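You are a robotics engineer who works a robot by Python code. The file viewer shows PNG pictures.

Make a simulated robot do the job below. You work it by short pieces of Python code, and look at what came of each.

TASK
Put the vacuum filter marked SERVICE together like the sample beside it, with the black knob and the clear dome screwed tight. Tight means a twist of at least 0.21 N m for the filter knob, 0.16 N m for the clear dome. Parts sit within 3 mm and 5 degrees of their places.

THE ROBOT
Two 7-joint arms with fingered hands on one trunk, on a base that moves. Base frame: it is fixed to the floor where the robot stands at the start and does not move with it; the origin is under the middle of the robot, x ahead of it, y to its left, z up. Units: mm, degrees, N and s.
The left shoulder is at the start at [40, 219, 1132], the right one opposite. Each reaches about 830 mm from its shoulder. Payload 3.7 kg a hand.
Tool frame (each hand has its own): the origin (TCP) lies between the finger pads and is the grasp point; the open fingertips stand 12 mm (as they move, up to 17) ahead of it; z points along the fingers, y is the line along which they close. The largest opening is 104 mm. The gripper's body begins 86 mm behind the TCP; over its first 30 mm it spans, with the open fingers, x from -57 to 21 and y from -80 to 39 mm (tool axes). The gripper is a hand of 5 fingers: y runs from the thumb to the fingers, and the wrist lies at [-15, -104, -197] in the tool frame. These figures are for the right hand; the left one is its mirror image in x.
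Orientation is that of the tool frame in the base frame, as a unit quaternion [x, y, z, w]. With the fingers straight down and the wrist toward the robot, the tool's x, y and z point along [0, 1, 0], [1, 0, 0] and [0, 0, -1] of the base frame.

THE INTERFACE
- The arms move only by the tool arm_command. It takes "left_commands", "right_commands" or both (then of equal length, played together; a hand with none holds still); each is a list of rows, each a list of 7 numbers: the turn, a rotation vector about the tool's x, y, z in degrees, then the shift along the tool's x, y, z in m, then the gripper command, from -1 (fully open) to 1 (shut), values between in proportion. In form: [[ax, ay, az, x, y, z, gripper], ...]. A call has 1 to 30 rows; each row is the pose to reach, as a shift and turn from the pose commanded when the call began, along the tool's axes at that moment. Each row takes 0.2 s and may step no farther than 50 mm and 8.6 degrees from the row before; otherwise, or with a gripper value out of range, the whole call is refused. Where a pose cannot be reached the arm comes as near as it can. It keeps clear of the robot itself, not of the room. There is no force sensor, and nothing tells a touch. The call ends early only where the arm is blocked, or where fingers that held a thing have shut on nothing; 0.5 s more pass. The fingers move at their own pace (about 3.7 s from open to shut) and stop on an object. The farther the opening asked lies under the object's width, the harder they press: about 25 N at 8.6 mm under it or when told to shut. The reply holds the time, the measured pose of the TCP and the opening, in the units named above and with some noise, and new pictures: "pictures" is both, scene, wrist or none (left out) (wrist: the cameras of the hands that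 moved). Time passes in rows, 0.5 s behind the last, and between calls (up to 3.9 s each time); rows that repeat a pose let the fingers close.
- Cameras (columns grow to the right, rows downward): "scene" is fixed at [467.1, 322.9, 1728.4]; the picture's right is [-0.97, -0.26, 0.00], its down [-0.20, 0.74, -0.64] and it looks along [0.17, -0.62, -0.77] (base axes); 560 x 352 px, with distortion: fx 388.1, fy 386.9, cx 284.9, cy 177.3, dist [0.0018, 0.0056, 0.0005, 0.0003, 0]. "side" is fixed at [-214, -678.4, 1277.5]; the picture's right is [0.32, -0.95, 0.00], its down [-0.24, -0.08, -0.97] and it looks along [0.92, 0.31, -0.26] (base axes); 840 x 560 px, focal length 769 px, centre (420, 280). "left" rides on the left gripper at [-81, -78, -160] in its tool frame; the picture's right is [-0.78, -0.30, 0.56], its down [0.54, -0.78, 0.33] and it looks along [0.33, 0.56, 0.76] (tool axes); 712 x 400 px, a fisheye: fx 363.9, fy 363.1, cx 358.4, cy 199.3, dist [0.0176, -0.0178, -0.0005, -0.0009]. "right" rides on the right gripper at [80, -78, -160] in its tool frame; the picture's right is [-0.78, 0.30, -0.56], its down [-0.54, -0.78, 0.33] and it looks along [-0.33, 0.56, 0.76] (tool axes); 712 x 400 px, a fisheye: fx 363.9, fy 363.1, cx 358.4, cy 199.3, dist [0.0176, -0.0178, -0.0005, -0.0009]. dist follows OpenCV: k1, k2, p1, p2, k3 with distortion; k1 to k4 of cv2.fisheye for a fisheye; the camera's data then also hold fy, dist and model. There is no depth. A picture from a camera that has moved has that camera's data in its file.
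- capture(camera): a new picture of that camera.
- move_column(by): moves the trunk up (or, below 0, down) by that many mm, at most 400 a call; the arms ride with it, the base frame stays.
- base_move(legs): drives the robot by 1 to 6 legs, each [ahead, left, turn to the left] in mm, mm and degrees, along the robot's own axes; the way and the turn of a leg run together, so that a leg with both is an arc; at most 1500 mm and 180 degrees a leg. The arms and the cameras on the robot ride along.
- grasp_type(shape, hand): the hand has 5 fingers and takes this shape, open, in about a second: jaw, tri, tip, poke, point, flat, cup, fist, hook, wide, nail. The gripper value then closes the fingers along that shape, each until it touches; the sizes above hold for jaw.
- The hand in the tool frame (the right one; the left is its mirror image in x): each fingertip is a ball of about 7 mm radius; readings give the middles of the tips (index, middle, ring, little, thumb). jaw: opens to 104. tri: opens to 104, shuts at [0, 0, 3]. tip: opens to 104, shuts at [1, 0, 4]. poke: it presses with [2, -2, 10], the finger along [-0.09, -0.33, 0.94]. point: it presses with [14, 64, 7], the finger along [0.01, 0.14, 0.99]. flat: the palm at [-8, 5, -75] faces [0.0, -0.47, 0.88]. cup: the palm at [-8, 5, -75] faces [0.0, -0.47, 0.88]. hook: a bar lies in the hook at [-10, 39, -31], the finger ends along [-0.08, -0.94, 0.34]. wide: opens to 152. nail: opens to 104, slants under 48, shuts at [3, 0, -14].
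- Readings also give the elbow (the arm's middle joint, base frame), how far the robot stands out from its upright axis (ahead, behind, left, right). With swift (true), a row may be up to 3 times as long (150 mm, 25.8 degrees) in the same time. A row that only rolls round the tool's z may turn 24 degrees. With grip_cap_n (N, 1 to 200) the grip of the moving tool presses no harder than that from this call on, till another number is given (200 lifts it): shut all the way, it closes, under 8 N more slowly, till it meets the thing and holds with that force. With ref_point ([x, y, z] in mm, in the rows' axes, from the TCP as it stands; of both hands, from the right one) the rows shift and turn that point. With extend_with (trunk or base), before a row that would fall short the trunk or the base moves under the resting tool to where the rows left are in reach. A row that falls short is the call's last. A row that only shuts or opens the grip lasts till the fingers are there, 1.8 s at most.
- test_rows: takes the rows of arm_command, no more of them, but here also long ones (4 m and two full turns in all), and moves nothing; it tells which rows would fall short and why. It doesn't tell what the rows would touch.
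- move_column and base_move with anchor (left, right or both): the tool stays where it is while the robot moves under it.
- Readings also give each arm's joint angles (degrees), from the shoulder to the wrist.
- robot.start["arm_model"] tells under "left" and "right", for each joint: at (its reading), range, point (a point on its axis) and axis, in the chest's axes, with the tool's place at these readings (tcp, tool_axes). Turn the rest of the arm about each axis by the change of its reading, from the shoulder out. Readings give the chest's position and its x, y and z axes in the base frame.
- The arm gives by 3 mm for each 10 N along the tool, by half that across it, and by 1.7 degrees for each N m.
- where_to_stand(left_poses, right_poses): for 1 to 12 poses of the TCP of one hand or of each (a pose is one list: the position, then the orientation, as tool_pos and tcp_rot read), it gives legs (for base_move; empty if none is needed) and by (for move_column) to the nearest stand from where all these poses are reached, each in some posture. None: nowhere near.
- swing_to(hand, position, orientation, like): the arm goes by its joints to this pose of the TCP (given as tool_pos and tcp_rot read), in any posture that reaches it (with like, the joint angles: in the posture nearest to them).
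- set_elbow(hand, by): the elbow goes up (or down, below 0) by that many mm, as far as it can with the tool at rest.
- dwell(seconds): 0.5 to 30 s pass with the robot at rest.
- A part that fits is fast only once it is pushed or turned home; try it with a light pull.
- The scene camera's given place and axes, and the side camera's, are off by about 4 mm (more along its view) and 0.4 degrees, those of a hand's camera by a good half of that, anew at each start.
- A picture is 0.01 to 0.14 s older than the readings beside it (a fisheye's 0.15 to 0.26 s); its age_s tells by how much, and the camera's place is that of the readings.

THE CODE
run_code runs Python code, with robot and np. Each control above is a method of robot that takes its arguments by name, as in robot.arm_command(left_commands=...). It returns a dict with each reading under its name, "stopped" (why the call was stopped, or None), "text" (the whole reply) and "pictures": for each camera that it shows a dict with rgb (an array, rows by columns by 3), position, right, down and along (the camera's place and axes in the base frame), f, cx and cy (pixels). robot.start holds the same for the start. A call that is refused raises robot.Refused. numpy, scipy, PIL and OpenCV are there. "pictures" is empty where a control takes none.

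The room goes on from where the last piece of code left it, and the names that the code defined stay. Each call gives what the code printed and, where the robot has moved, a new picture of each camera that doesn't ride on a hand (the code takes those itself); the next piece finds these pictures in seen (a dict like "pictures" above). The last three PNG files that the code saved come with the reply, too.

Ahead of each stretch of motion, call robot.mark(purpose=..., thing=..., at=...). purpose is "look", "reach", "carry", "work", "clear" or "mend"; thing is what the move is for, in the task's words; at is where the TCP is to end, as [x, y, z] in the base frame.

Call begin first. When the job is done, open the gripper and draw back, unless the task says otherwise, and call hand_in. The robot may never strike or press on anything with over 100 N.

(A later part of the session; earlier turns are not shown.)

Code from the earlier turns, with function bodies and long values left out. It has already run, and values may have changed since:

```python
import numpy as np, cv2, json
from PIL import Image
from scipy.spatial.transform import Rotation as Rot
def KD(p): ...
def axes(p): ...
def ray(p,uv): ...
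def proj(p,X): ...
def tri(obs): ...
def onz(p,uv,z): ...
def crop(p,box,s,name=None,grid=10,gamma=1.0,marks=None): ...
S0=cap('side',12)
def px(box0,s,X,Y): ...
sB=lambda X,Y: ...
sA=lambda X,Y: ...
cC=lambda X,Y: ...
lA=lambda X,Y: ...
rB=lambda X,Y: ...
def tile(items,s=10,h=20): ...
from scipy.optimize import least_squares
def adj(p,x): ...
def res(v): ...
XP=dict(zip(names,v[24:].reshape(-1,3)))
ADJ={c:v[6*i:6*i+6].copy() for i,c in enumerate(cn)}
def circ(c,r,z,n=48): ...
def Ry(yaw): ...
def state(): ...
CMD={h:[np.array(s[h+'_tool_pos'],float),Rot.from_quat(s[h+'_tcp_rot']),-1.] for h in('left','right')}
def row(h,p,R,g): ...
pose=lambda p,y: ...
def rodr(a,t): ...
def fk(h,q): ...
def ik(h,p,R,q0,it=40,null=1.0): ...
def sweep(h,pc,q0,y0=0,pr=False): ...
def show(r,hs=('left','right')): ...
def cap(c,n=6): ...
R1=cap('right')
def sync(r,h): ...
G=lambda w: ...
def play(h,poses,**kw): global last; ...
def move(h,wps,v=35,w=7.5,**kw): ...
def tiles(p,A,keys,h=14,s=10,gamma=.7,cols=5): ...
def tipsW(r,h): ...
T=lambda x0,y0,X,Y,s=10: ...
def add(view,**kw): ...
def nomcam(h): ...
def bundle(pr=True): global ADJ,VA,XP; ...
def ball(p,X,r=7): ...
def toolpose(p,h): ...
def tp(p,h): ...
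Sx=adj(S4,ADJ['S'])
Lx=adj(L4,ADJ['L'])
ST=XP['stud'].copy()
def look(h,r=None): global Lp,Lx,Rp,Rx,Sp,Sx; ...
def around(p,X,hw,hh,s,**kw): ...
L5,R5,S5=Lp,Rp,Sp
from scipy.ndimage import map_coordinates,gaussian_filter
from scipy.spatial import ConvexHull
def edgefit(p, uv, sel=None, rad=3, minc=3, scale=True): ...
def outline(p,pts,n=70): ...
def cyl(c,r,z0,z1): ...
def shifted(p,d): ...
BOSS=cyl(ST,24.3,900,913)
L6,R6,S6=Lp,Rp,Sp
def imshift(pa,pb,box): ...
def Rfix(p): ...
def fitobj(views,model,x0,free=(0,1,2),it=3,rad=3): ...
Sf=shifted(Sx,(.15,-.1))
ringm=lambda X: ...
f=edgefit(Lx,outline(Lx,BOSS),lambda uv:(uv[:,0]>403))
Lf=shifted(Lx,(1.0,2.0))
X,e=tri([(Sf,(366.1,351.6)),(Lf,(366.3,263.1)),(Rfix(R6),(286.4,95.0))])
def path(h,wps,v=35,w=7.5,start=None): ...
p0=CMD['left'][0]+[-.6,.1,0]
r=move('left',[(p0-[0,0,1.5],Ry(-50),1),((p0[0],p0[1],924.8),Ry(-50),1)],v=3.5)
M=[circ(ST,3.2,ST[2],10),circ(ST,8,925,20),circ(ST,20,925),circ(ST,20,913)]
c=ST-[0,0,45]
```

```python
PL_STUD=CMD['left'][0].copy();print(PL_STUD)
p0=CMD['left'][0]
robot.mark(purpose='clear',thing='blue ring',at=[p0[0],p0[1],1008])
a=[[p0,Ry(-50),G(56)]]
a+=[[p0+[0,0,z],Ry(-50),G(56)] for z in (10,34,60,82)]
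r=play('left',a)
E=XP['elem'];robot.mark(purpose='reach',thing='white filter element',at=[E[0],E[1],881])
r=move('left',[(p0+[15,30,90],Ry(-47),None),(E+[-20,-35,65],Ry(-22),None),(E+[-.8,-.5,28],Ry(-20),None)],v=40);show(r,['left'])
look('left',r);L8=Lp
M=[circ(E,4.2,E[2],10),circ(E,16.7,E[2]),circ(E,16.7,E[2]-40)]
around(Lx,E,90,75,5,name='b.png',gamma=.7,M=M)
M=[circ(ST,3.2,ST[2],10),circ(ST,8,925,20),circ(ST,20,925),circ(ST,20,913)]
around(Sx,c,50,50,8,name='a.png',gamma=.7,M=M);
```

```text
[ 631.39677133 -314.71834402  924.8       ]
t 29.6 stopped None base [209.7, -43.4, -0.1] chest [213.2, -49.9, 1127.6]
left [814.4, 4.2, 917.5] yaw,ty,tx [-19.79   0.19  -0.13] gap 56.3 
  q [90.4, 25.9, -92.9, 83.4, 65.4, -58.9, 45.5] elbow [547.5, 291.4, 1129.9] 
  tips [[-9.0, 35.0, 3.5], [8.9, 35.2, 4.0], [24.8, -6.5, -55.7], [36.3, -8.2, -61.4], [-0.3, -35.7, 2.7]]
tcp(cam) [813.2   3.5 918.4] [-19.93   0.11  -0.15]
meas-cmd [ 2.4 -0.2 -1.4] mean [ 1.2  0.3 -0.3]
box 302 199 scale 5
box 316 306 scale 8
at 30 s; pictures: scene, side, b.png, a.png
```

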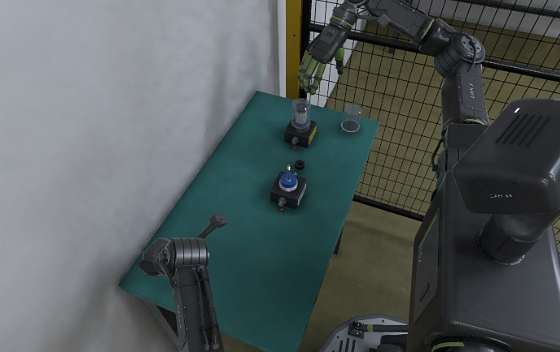

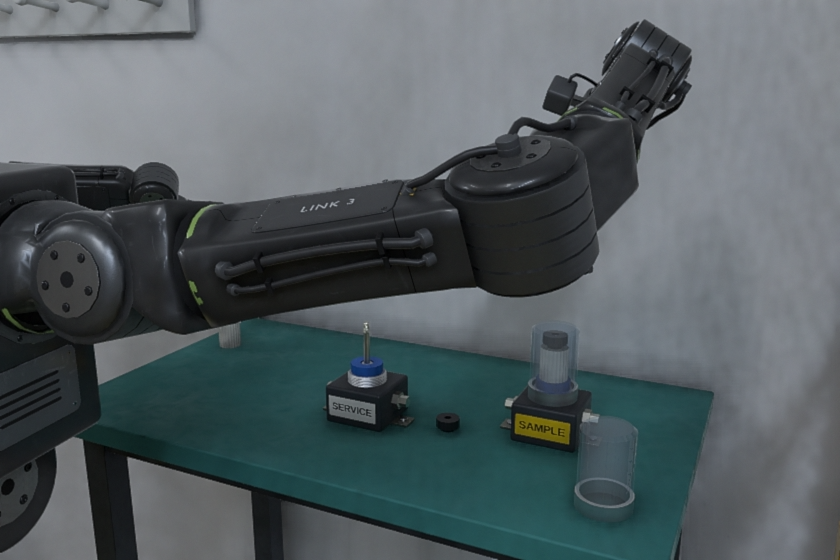

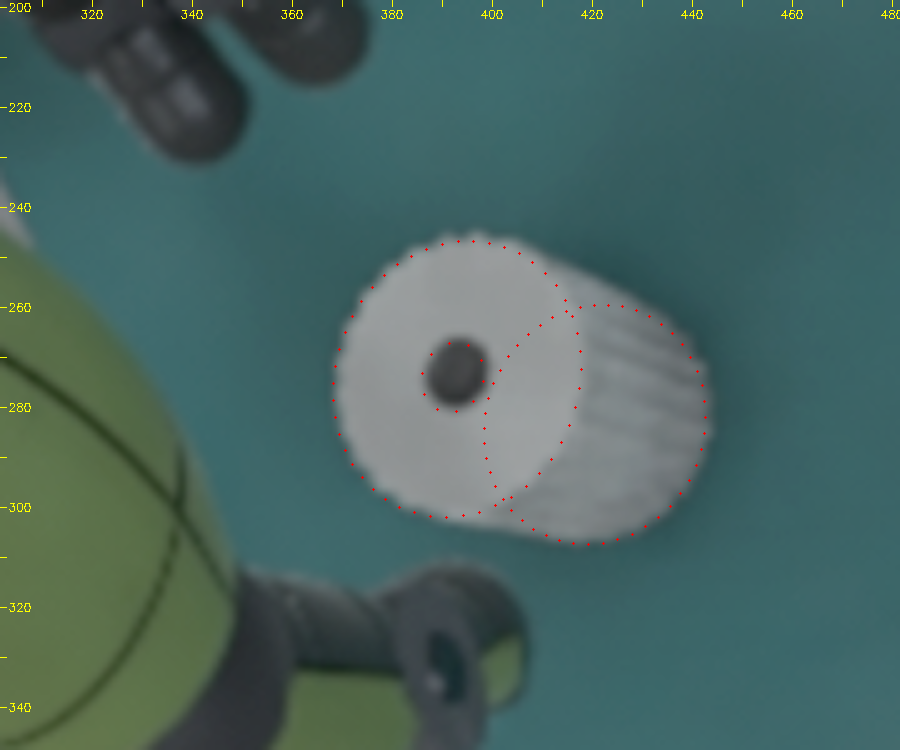

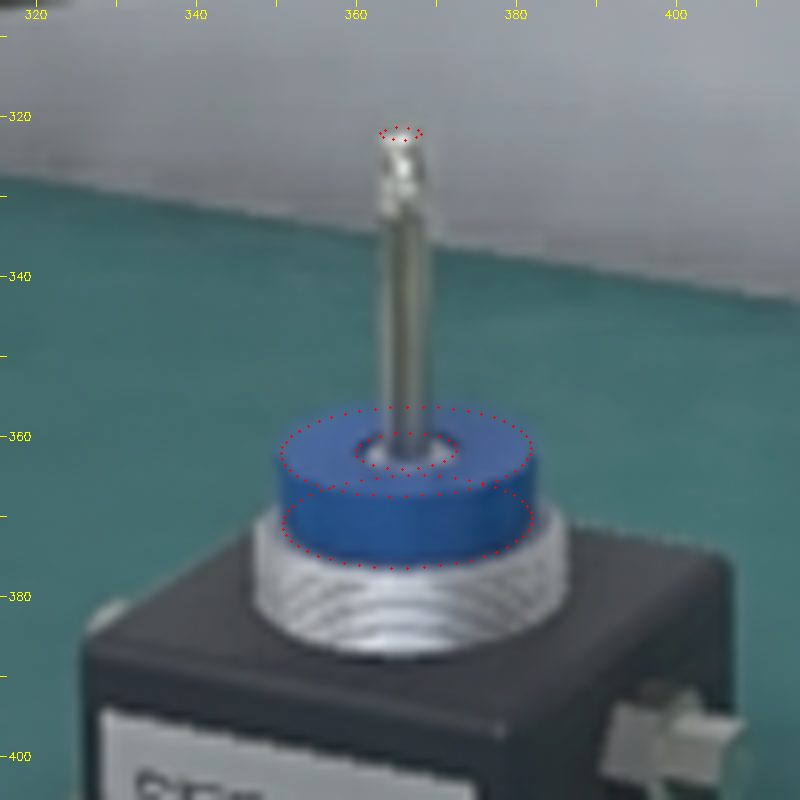

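```python
r=move('left',[((810.2,4.5,882),Ry(-20),G(50))],v=16)
look('left',r)
elm=lambda X:cyl(X,17,X[2]-40,X[2])
f=edgefit(Lx,outline(Lx,elm(E)),lambda uv:uv[:,0]>350,rad=5);print(f)
u,v_=proj(Lx,E+[-9,0,0])[0].round().astype(int);col=Lp['rgb'][v_,u];print(col)
if f[1]>30 and np.abs(f[0][:2]).max()<4 and col[0]>70:
    r=play('left',[[CMD['left'][0],Ry(-20),1]],grip_cap_n=10);show(r,['left']);look('left',r)
L9=Lp
M=[circ(E,4.2,E[2],10),circ(E,17,E[2]),circ(E,17,E[2]-40)]
around(Lx,E-[0,0,10],90,75,5,name='b.png',gamma=.7,M=M);
```

```text
tcp(cam) [812.6   4.8 879.9] [-20.02   0.15  -0.1 ]
meas-cmd [ 2.2 -0.1 -2.4] mean [ 1.4  0.2 -0.7]
(array([ 2.95110611,  0.65196422, -0.75655378]), 49, np.float64(0.3221781181874692))
[108 112 113]
t 32.5 stopped None base [209.7, -43.4, -0.1] chest [212.8, -49.4, 1131.5]
left [812.1, 3.9, 879.4] yaw,ty,tx [-19.79   0.19  -0.13] gap 24.5 
  q [86.9, 25.7, -95.0, 83.0, 61.7, -55.4, 47.5] elbow [544.6, 291.5, 1118.0] 
  tips [[-9.3, 16.8, 5.9], [8.6, 19.6, 4.0], [25.6, -7.2, -59.2], [36.4, -8.3, -64.5], [1.0, -24.0, 3.7]]
tcp(cam) [812.5   4.8 880. ] [-20.02   0.16  -0.11]
meas-cmd [ 2.1 -0.1 -2.3] mean [ 1.5  0.2 -1. ]
box 277 188 scale 5
at 32 s; pictures: scene, side, b.png
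```

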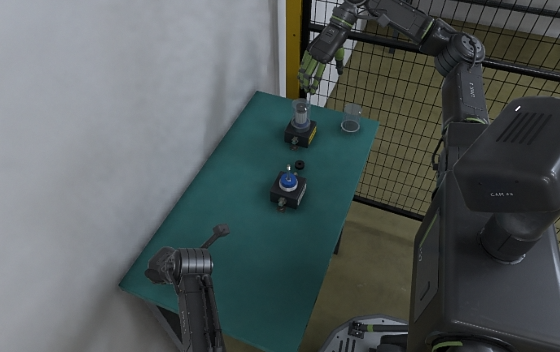

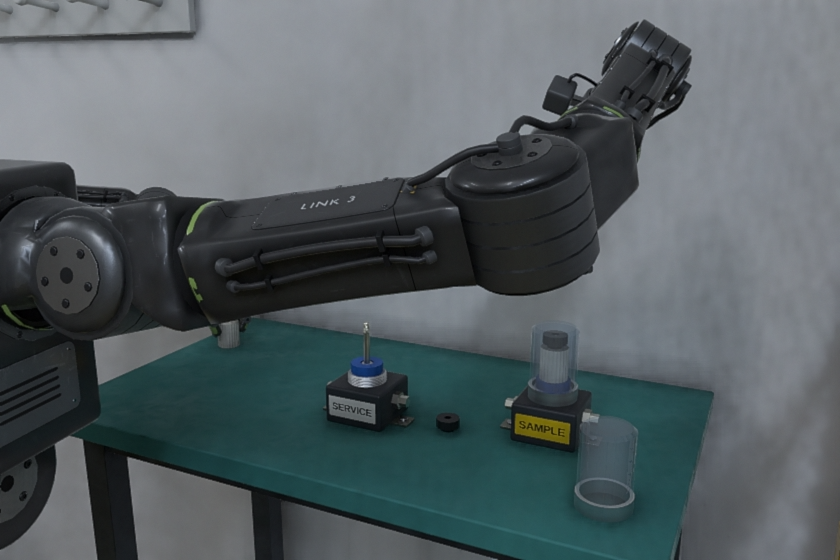

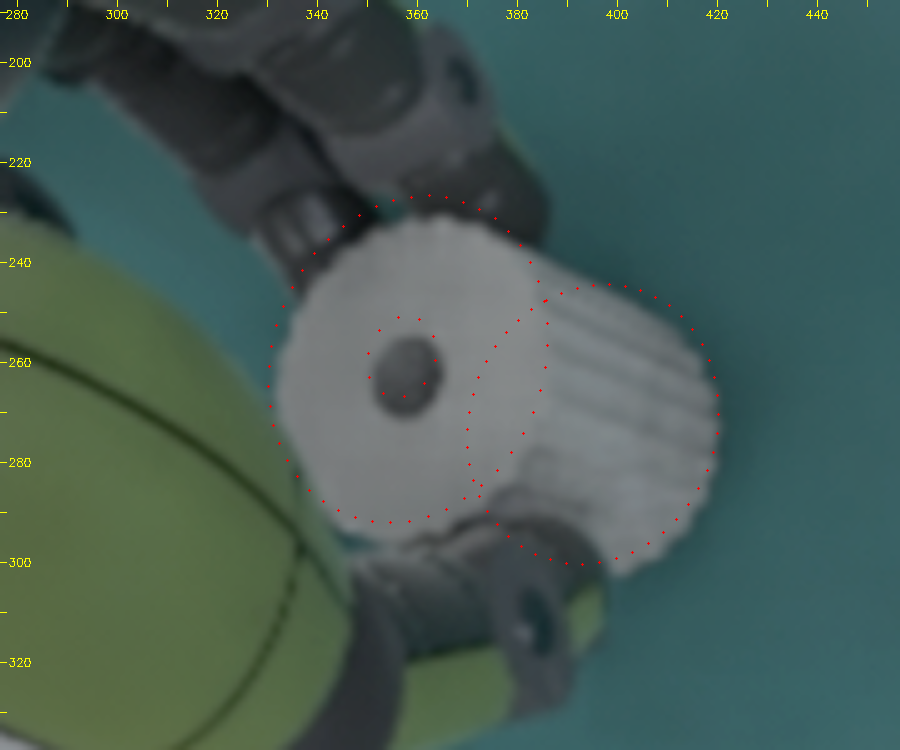

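```python
robot.mark(purpose='carry',thing='white filter element',at=[633,-316,954])
p0=CMD['left'][0]
oe=Ry(-50).apply([.3,-2.3,0])
tgt=np.array([PL_STUD[0],PL_STUD[1],1014.])-oe
r=move('left',[(p0+[0,0,25],Ry(-20),1),(p0+[-25,-45,95],Ry(-25),1),(tgt+[50,90,18],Ry(-45),1),(tgt+[8,14,12],Ry(-50),1),(tgt,Ry(-50),1)],v=32);show(r,['left'])
look('left',r);L10,R10,S10=Lp,Rp,Sp
M=[circ(ST,3.2,ST[2],10),circ(ST,4.2,1025,10),circ(ST,17,1025),circ(ST,17,985),circ(ST,24.3,900),circ(ST,20,925)]
c=ST+[0,0,0]
around(Sx,c,50,50,8,name='a.png',gamma=.7,M=M);around(Lx,c,90,75,5,name='b.png',gamma=.7,M=M);around(Rx,c,55,55,8,name='c.png',gamma=.7,M=M);
```

```text
t 36.0 stopped None base [209.7, -43.4, -0.1] chest [212.2, -50.5, 1131.0]
left [633.8, -316.5, 1013.5] yaw,ty,tx [-50.01   0.14  -0.29] gap 24.4 
  q [100.6, -15.3, -86.2, 72.0, 75.3, -65.0, 42.6] elbow [546.2, 71.4, 1188.5] 
  tips [[-8.6, 17.0, 3.9], [9.3, 17.9, 3.8], [24.9, -5.1, -65.1], [37.3, -5.1, -71.1], [0.0, -22.4, 2.0]]
tcp(cam) [ 632.6 -316.5 1012.7] [-50.18  -0.03  -0.21]
meas-cmd [ 0.6  0.2 -0.9] mean [ 1.5  0.2 -1.1]
box 316 272 scale 8
box 307 202 scale 5
box 245 22 scale 8
at 36 s; pictures: scene, side, a.png, b.png, c.png
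```

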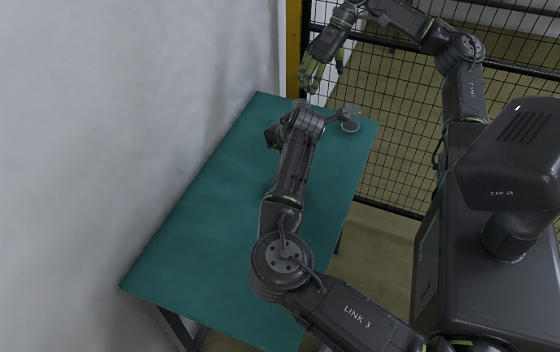

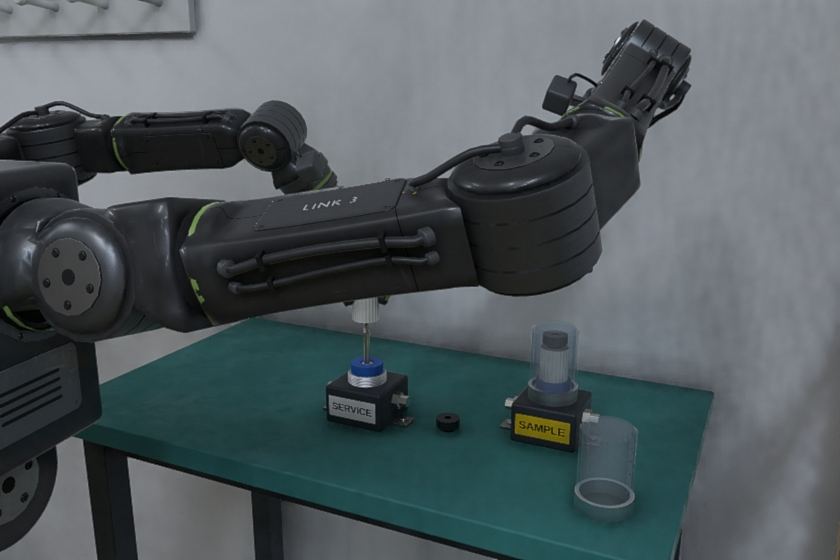

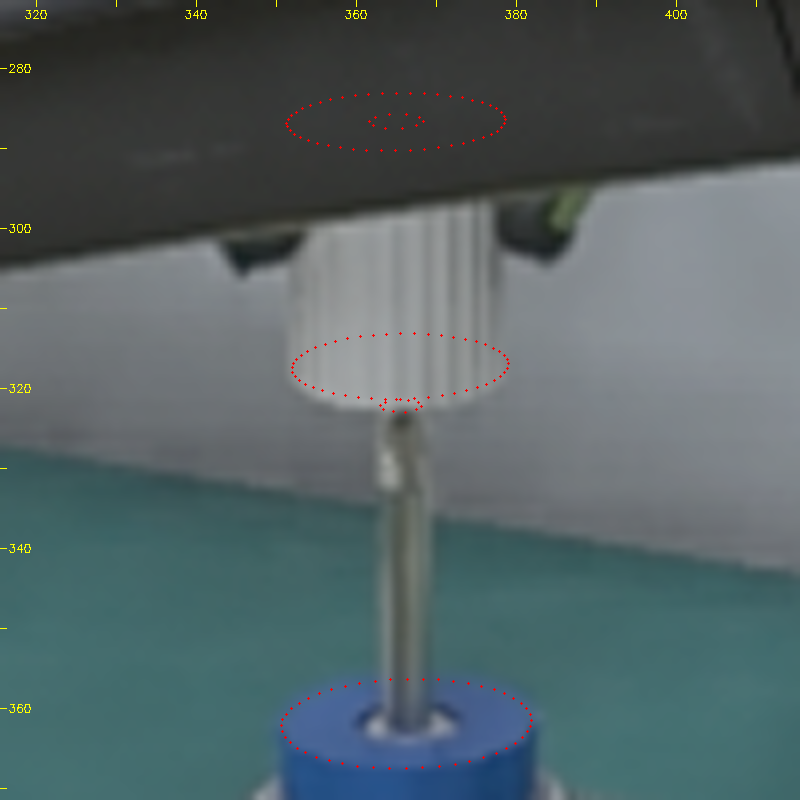

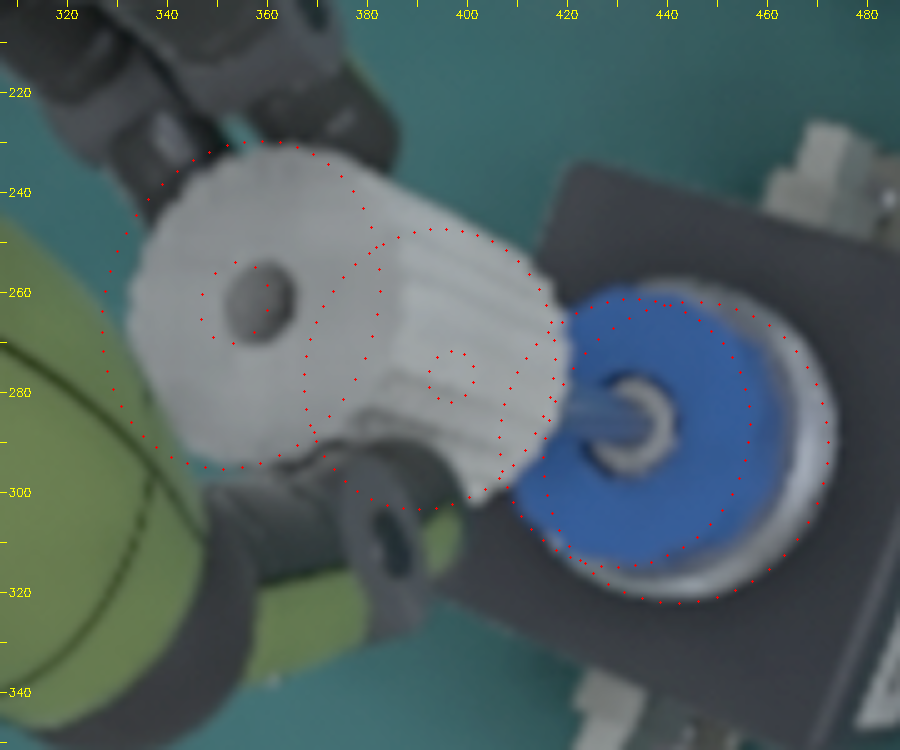

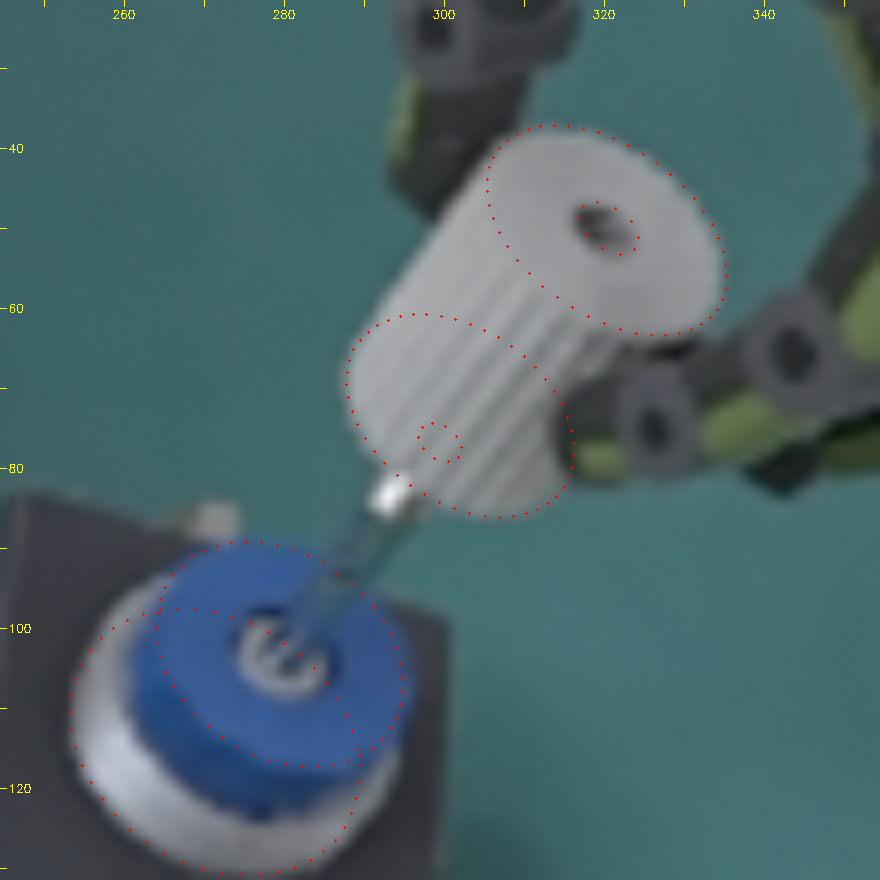

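```python
def edges(p,uv,ok,rad=3,minc=3):
    im=p['rgb'].astype(float);t=np.roll(uv,-1,0)-np.roll(uv,1,0);n=np.c_[t[:,1],-t[:,0]];n/=np.linalg.norm(n,axis=1)[:,None]
    ss=np.arange(-rad-1,rad+1.01,.1);out=[]
    for q,nn in zip(uv[ok],n[ok]):
        pts=q+ss[:,None]*nn;pr=np.array([map_coordinates(im[...,c],[pts[:,1],pts[:,0]],order=1,mode='nearest') for c in range(3)])
        g=np.linalg.norm(gaussian_filter(pr,(0,5),order=(0,1),mode='nearest'),axis=0)*10;i=10+np.argmax(g[10:-10])
        if g[i]>minc and 10<i<len(ss)-11: out.append(pts[i])
    return np.array(out)
def sdist(p,pts3,E_):
    eq=ConvexHull(proj(p,pts3)).equations;return (E_@eq[:,:2].T+eq[:,2]).max(1)
def posed(m,x): return Rot.from_rotvec(np.radians([x[3],x[4],0])).apply(m)+x[:3]
def fitpose(views,model,x0,pts=(),tilt=3.,rads=(4,2.5,2)):
    x=np.array(x0,float)
    for rad in rads:
        Es=[]
        for p,sel in views:
            uv=outline(p,posed(model,x));Es.append(edges(p,uv,np.ones(len(uv),bool) if sel is None else sel(uv),rad))
        def res(y):
            r=[(sdist(p,posed(model,y),e)-y[5+i])/.6 for i,((p,_),e) in enumerate(zip(views,Es)) if len(e)]
            r+=[(proj(p,posed(np.array([m]),y))[0]-uv)/.3 for p,m,uv in pts]
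            return np.concatenate(r+[y[3:5]/tilt,y[5:]/.4])
        so=least_squares(res,np.r_[x,np.zeros(len(views))],loss='soft_l1',diff_step=None);x=so.x[:5]
    print('n',[len(e) for e in Es],'grow',so.x[5:].round(2),'rms',np.sqrt(np.mean(so.fun**2)).round(2),'sd',np.sqrt(np.diag(np.linalg.inv(so.jac.T@so.jac)))[:5].round(2))
    return x
def regist(p,X,uv):
    o,d=ray(p,uv);X=np.array(X,float);q=dict(p);e=X-(o+d*np.dot(X-o,d));q['position']=o+e;print('cam shift',e.round(2));return q
Lf=regist(Lx,[ST[0],ST[1],924],(433.1,286.7));Rf=regist(Rx,[ST[0],ST[1],924],(245+282/8-.5,22+659/8-.5));Sf=shifted(Sx,(.2,.1))
ELM=cyl((0,0),16.8,0,40)
x=fitpose([(Sf,lambda uv:uv[:,1]>304),(Lf,lambda uv:(uv[:,1]<288)|(uv[:,0]>402)),(Rf,lambda uv:~((uv[:,0]>312)&(uv[:,1]>63)&(uv[:,1]<82)))],ELM,[ST[0]-.5,ST[1],983.5,0,0],
 pts=[(Lf,(0,0,40),(307+260/5-.5,202+302/5-.5)),(Rf,(0,0,40),(245+602/8-.5,22+229/8-.5))])
print(x,x[:2]-ST[:2])
```

```text
cam shift [0.95 1.33 0.37]
cam shift [-0.52  0.4   0.06]
n [32, 49, 58] grow [ 0.02 -0.32  0.08] rms 0.89 sd [0.19 0.15 0.17 0.28 0.38]
[ 632.54840159 -313.50845227  984.0440929     0.7663021    -1.2719225 ] [-0.34836974  1.00989175]
at 36 s; pictures: none, as the robot has not moved
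```

```python
dR=Rot.from_rotvec(-np.radians([x[3],x[4],0])*.7);Re=dR*Ry(-50)
lever=np.array([0,0,29.]);p1=CMD['left'][0]+[.3,-.9,0]+dR.apply(lever)-lever
r=move('left',[(p1-[0,0,2],Re,1),(p1-[0,0,11],Re,1)],v=2.6);show(r,['left'])
look('left',r)
print('in hand',imshift(L10,Lp,(335,240,385,290)))
M=[circ(ST,4.2,1013,10),circ(ST,17,1013),circ(ST,17,973),circ(ST,24.3,900),circ(ST,20,925)]
around(Sx,c,50,50,8,name='a.png',gamma=.7,M=M);around(Lx,c,90,75,5,name='b.png',gamma=.7,M=M);around(Rx,c,55,55,8,name='c.png',gamma=.7,M=M);
```

```text
t 37.6 stopped None base [209.7, -43.4, -0.1] chest [212.1, -50.6, 1131.0]
left [634.2, -317.8, 1003.2] yaw,ty,tx [-50.01   0.81  -0.78] gap 24.3 
  q [99.0, -15.0, -86.7, 72.1, 74.6, -63.8, 42.8] elbow [548.8, 67.8, 1180.6] 
  tips [[-8.6, 17.0, 3.9], [9.3, 17.9, 3.8], [24.9, -5.1, -65.1], [37.3, -5.1, -71.1], [0.0, -22.4, 2.0]]
tcp(cam) [ 634.3 -317.  1002.1] [-50.19   0.67  -0.8 ]
meas-cmd [ 0.9 -0.1 -0.3] mean [ 1.6  0.  -1.2]
in hand (array([-0.58801335,  0.0462468 ], dtype=float32), 0.9818631339450721)
box 316 272 scale 8
box 300 201 scale 5
box 245 22 scale 8
at 38 s; pictures: scene, side, a.png, b.png, c.png
```

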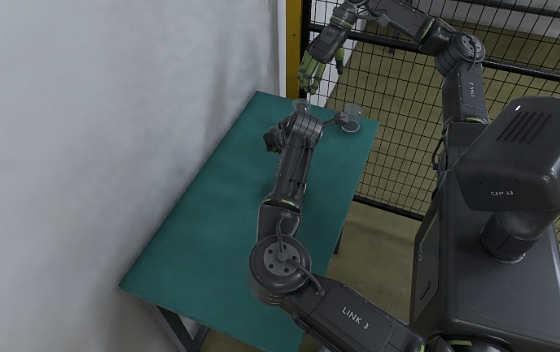

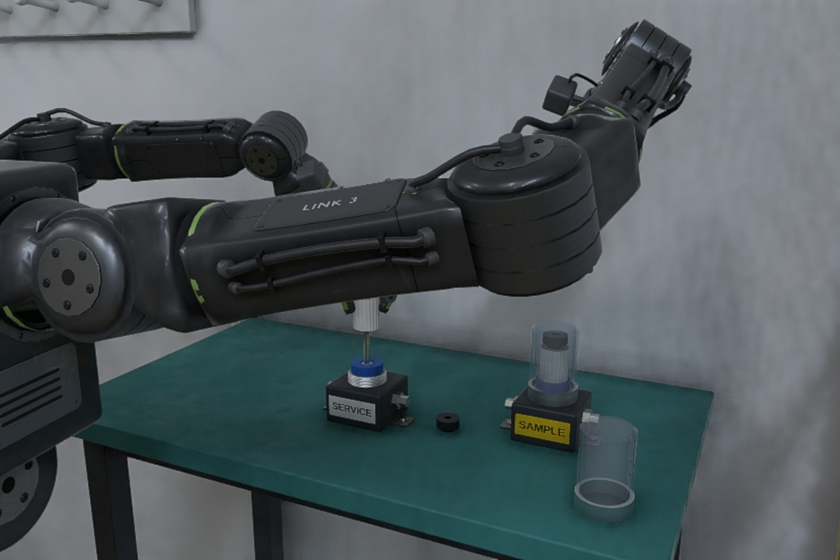

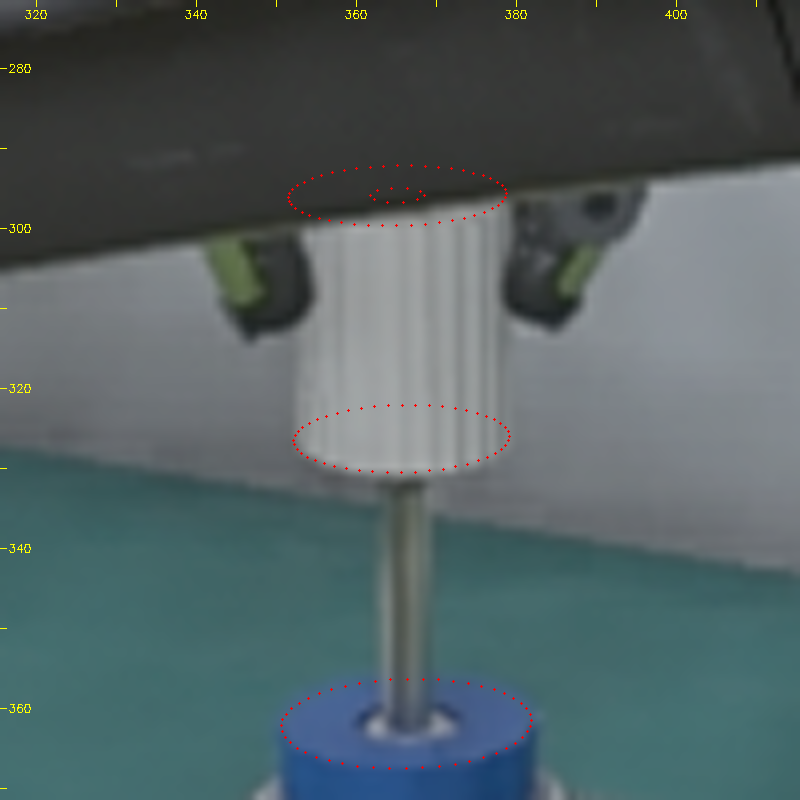

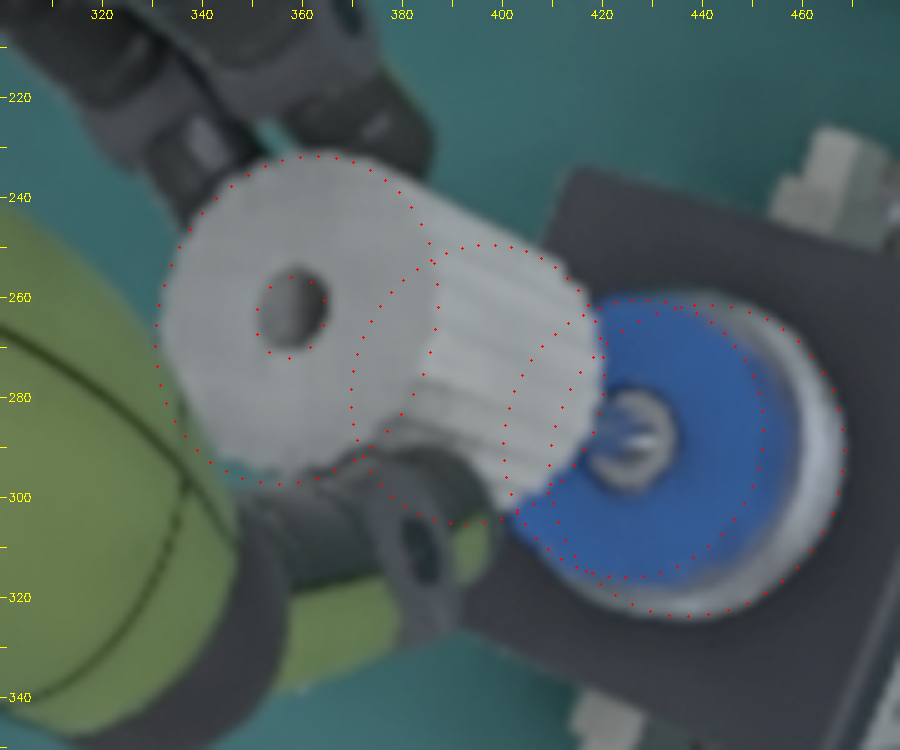

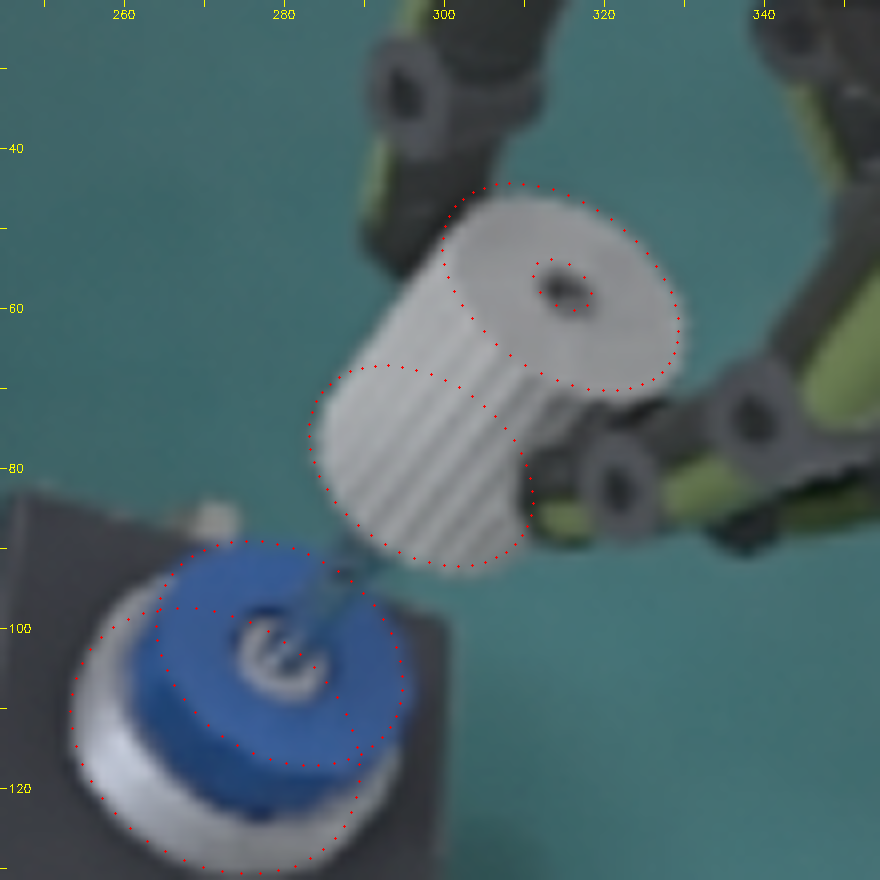

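```python
p1=CMD['left'][0]+[-.3,.1,-47.6]
r=move('left',[(p1,Re,1)],v=7);show(r,['left'])
look('left',r)
print('in hand',imshift(L10,Lp,(365,232,420,280)))
M=[circ(ST,4.2,965,10),circ(ST,17,965),circ(ST,17,925),circ(ST,24.3,900),circ(ST,20,925)]
c=ST-[0,0,25]
around(Sx,c,50,50,8,name='a.png',gamma=.7,M=M);around(Lx,c,90,75,5,name='b.png',gamma=.7,M=M);
```

```text
t 39.5 stopped None base [209.7, -43.4, -0.1] chest [212.2, -50.2, 1131.0]
left [634.8, -317.9, 955.8] yaw,ty,tx [-50.01   0.88  -0.93] gap 24.4 
  q [94.3, -15.0, -90.4, 73.3, 69.9, -60.7, 45.2] elbow [554.2, 70.3, 1156.0] 
  tips [[-8.6, 17.0, 3.9], [9.3, 17.9, 3.8], [24.9, -5.1, -65.1], [37.3, -5.1, -71.1], [1.3, -23.2, 3.9]]
tcp(cam) [ 634.2 -316.3  954.7] [-50.07   0.82  -0.79]
meas-cmd [ 1.4  0.1 -0.1] mean [ 1.6 -0.1 -1.2]
in hand (array([-0.65898657,  0.79457825], dtype=float32), 0.9632933113086206)
box 316 291 scale 8
box 280 192 scale 5
at 40 s; pictures: scene, side, a.png, b.png
```

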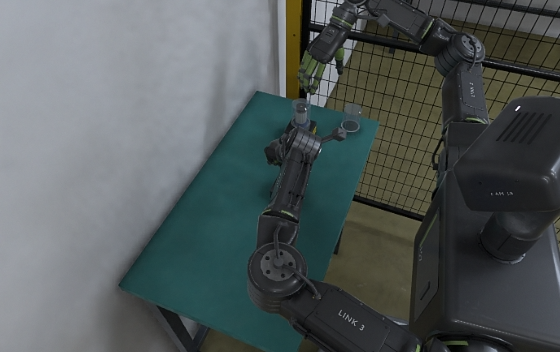

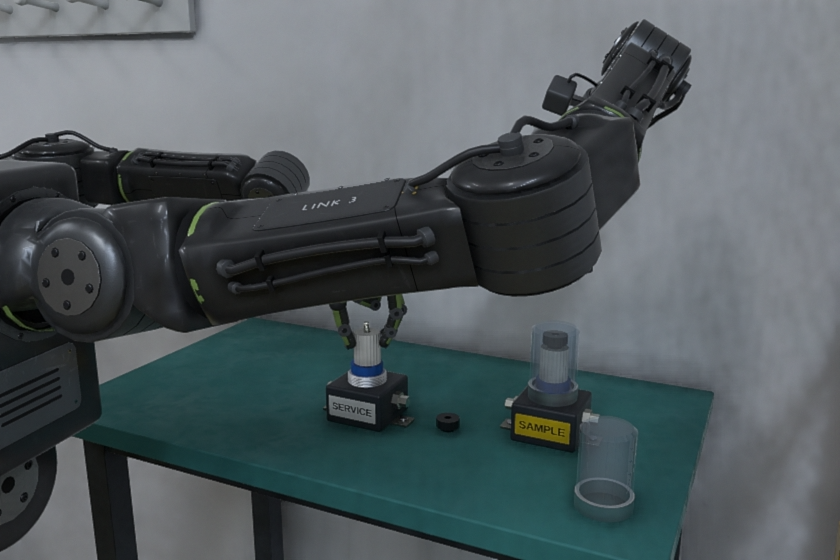

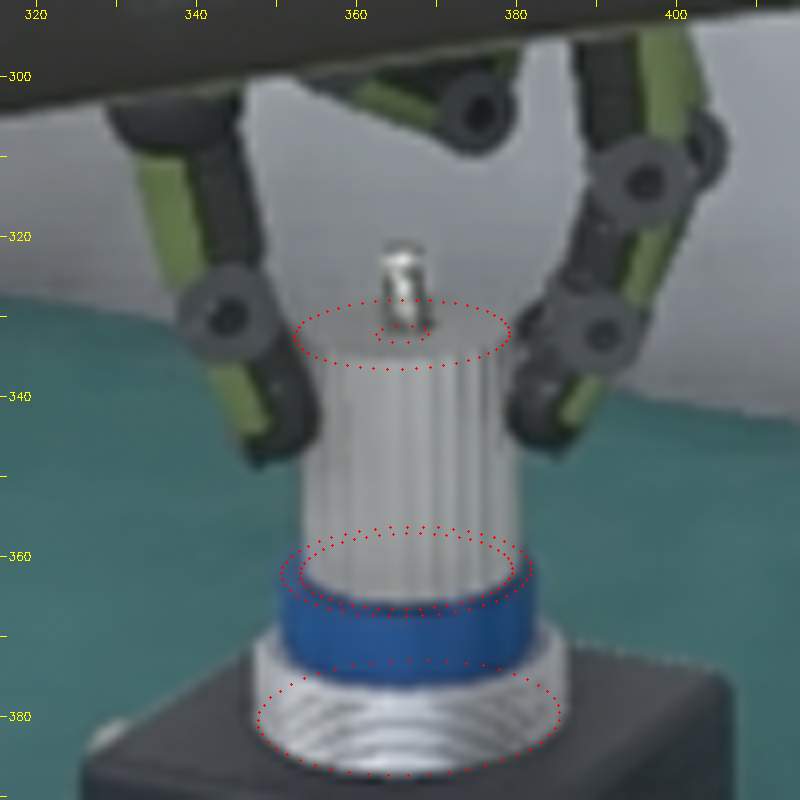

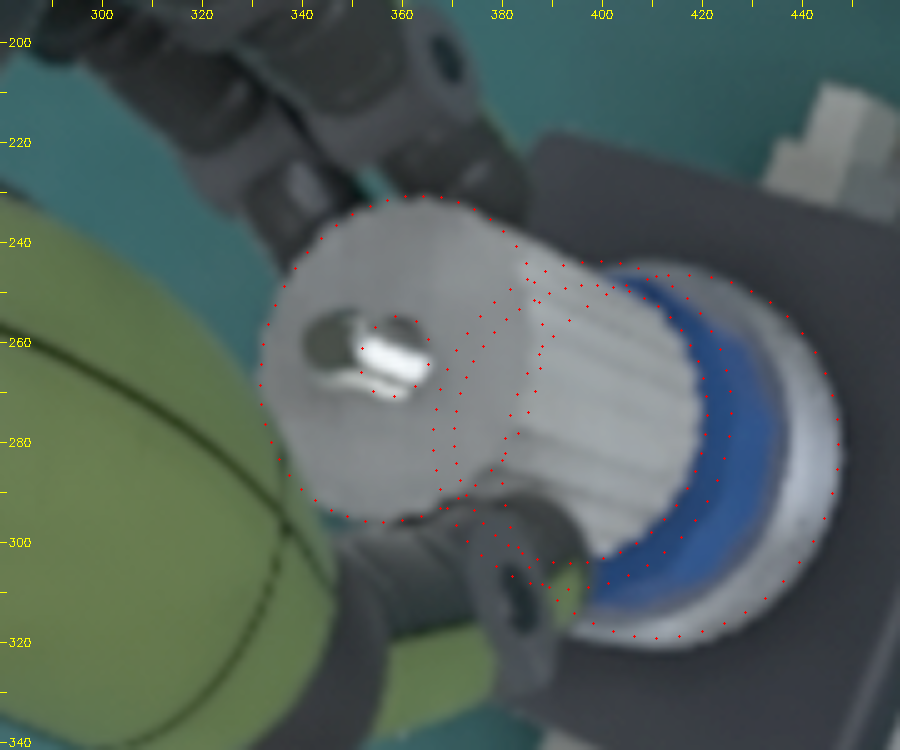

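```python
RLp=Ry(-68)*Rot.from_euler('x',-10,degrees=True);PLp=np.array([640,-90,940.])
def camat(h,p,R):
    n=adj(nomcam(h),ADJ[h]);q=dict(n);q['position']=p+R.apply(n['position'])
    for k in('right','down','along'): q[k]=R.apply(n[k])
    return q
print(RLp.apply([0,0,1]),proj(camat('L',PLp,RLp),[ST,ST+[0,0,40],ST-[0,0,80]]))
p0=CMD['left'][0]
t=robot.test_rows(left_commands=[row('left',p0+[0,0,50],Re,0),row('left',PLp+[0,0,40],RLp,0),row('left',PLp,RLp,0)]);print(t['text'])
K=XP['knob']
t2=robot.test_rows(right_commands=[row('right',K+[0,0,160],Ry(20),0),row('right',K,Ry(20),0),row('right',K+[0,0,140],Ry(30),0)]+[row('right',ST+[0,0,20],Ry(y),0) for y in (90,130,150,170,150,100,50,0,-30,-50,-70,-90)]);print(t2['text'])
assert 'every row' in t['text']
robot.mark(purpose='clear',thing='white filter element',at=list(PLp))
a=[[p0,Re,G(52)]]
a+=path('left',[(p0+[0,0,42],Re,None),(p0+[0,25,56],Ry(-52),None),(p0+[2,100,52],Ry(-58),None),(PLp,RLp,None)],v=30,start=a[0])
r=play('left',a)
sync(r,'right')
robot.mark(purpose='reach',thing='black knob',at=[K[0],K[1],865.3])
r=robot.grasp_type(shape='tri',hand='right')
CMD['right'][0]=(CMD['right'][0]+np.array(r['right_tool_pos']))/2
R11=cap('right')
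r=move('right',[(K+[-8,-20,150],Ry(28),G(50)),(K+[0,0,100],Ry(20),None),(K+[0,0,32],Ry(20),None)],v=30);show(r)
look('right',r);L12,R12,S12=Lp,Rp,Sp;rR12=r
M=[circ(K,3.5,K[2],10),circ(K,14,K[2]),circ(K,14,K[2]-12)]
around(Rx,K+[0,0,16],100,90,5,name='b.png',gamma=.6,M=M)
Image.fromarray(np.vstack([Lp['rgb'],Rp['rgb']])).save('a.png')
```

```text
[ 0.06504975 -0.16100379 -0.98480775] [[373.25100095 -10.11724021]
 [344.28309097 -44.43330162]
 [421.46364411  52.41570388]]
every row is in reach
left fingertips at the last pose, as now bent (base frame): [[639.0, -110.0, 938.0], [656.0, -104.0, 938.0], [658.0, -65.0, 1003.0], [669.0, -60.0, 1008.0], [634.0, -69.0, 932.0]]
right hand would fall short: row 12, 13, 14, 15 (row 12: the arm would meet the other arm; short by 0.0 mm and 9.0 degrees; the last pose is in reach with the trunk moved by -200.0 mm; with extend_with the robot looks for a place from which the rows are in reach)
right fingertips at the last pose, as now bent (base frame): [[639.0, -372.0, 995.0], [622.0, -373.0, 994.0], [605.0, -373.0, 998.0], [590.0, -371.0, 1017.0], [633.0, -255.0, 996.0]]
t 46.9 stopped None base [209.7, -43.4, -0.1] chest [213.1, -49.9, 1129.8]
left [642.5, -90.6, 939.9] yaw,ty,tx [-68.21  -3.81  -9.43] gap 52.7 
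  q [85.3, 33.0, -87.2, 112.1, 74.9, -45.4, 15.6] elbow [530.0, 328.6, 1107.6] 
  tips [[-8.4, 33.6, 4.2], [9.1, 33.0, 3.7], [24.5, -7.1, -56.9], [36.0, -8.4, -61.7], [0.3, -33.4, 2.9]]
right [626.9, -424.7, 898.0] yaw,ty,tx [20.36  0.19  0.13] gap 49.4 
  q [-15.4, 83.6, 13.1, 117.1, 79.7, -53.9, 6.5] elbow [261.3, -584.5, 1098.6] 
  tips [[9.0, 32.1, 4.1], [-8.9, 32.4, 3.7], [-24.7, -7.2, -55.4], [-37.0, -8.0, -61.7], [0.3, -33.1, 3.1]]
tcp(cam) [ 628.7 -424.   897.4] [20.45  0.11  0.15]
meas-cmd [-0.   0.8 -1.7] mean [-0.   0.8 -1.7]
box 235 183 scale 5
at 47 s; pictures: scene, side, b.png, a.png
```

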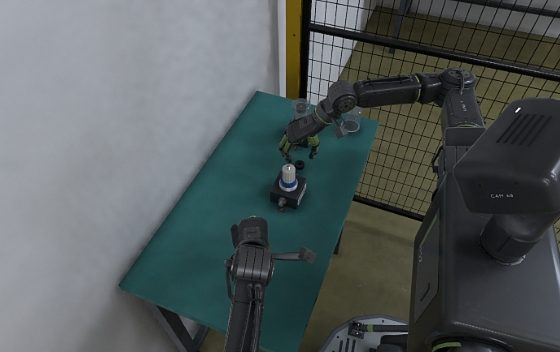

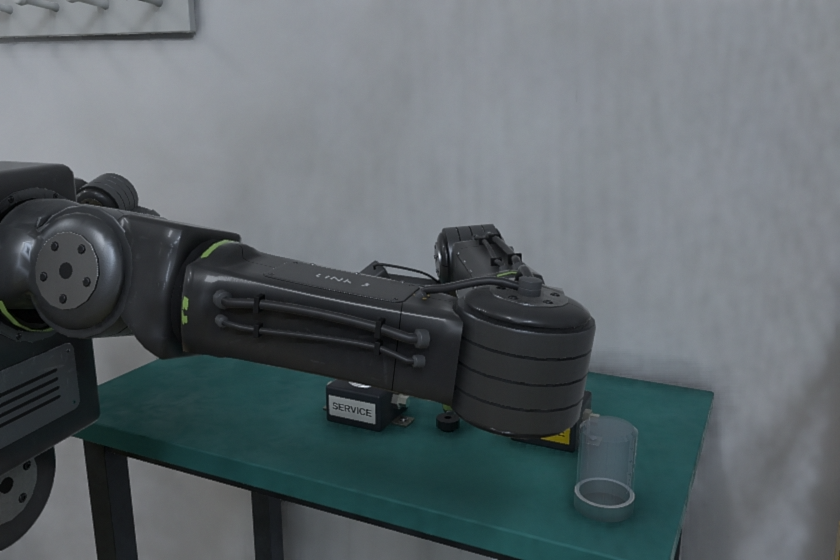

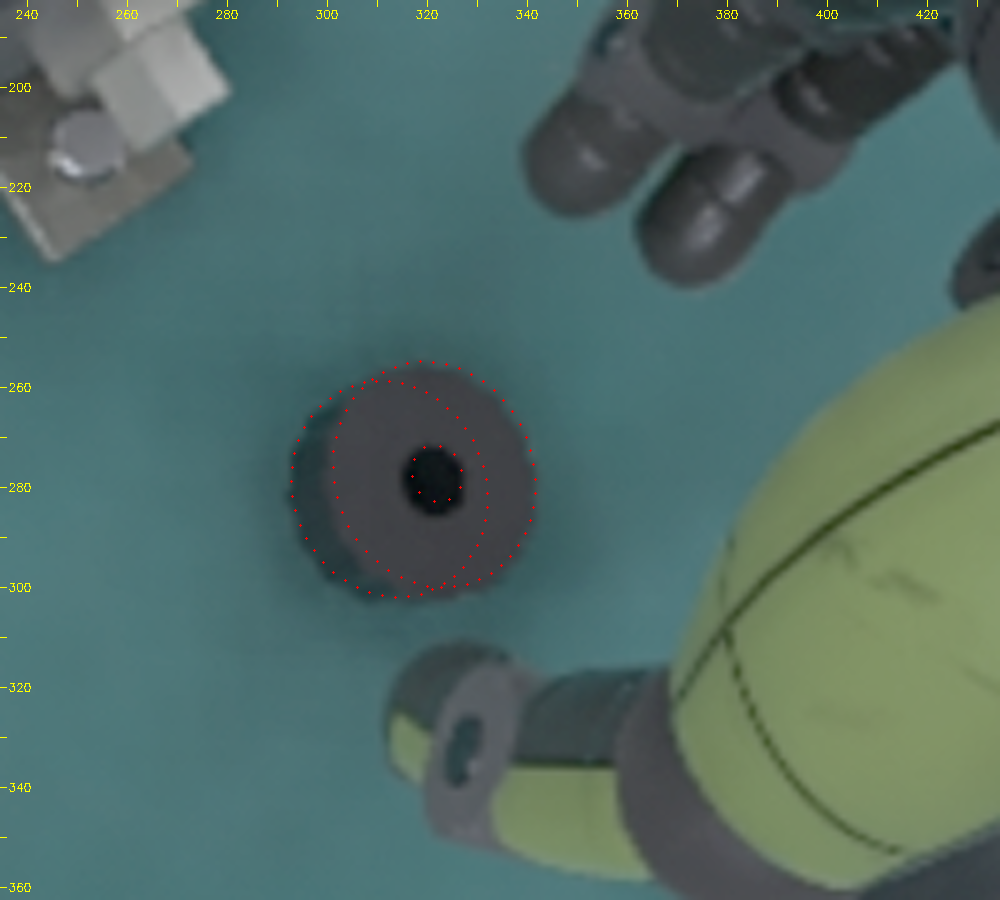

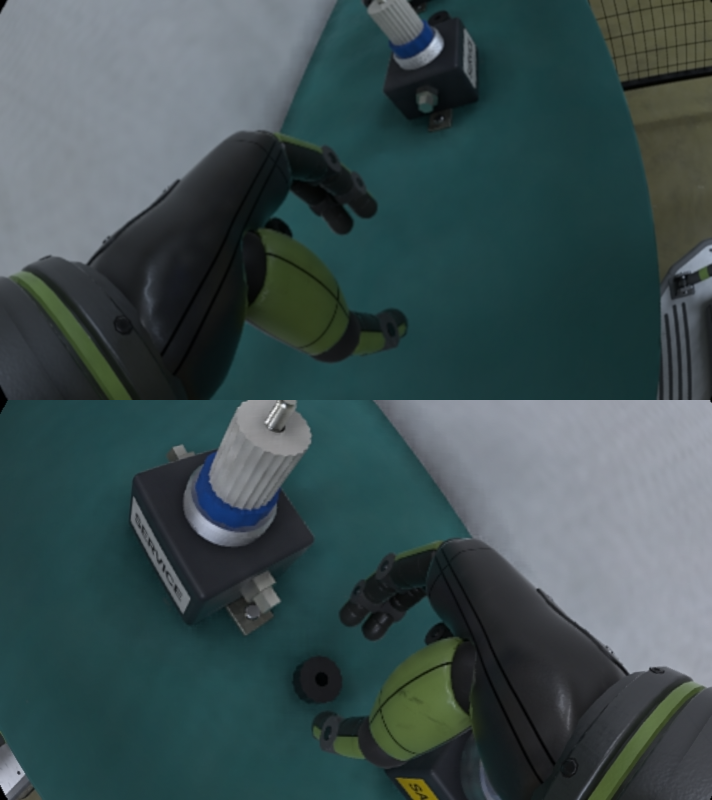

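```python
tw=tipsW(rR12,'right')
Image.fromarray(tiles(R12,ADJ['R'],['knob','lTL','lTR','lBR','lBL','sTL','sBL'],h=15)).save('a.png')
Image.fromarray(tiles(L12,ADJ['L'],['lTL','lTR','lBR','lBL'],h=15)).save('b.png')
print(proj(adj(nomcam('R'),ADJ['R']),np.array(rR12['right_fingertips'])[[0,1,4]]))
```

```text
[[348.77990876 212.34631179]
 [372.62623882 227.1659808 ]
 [324.5031058  321.8554694 ]]
at 47 s; pictures: a.png, b.png
```

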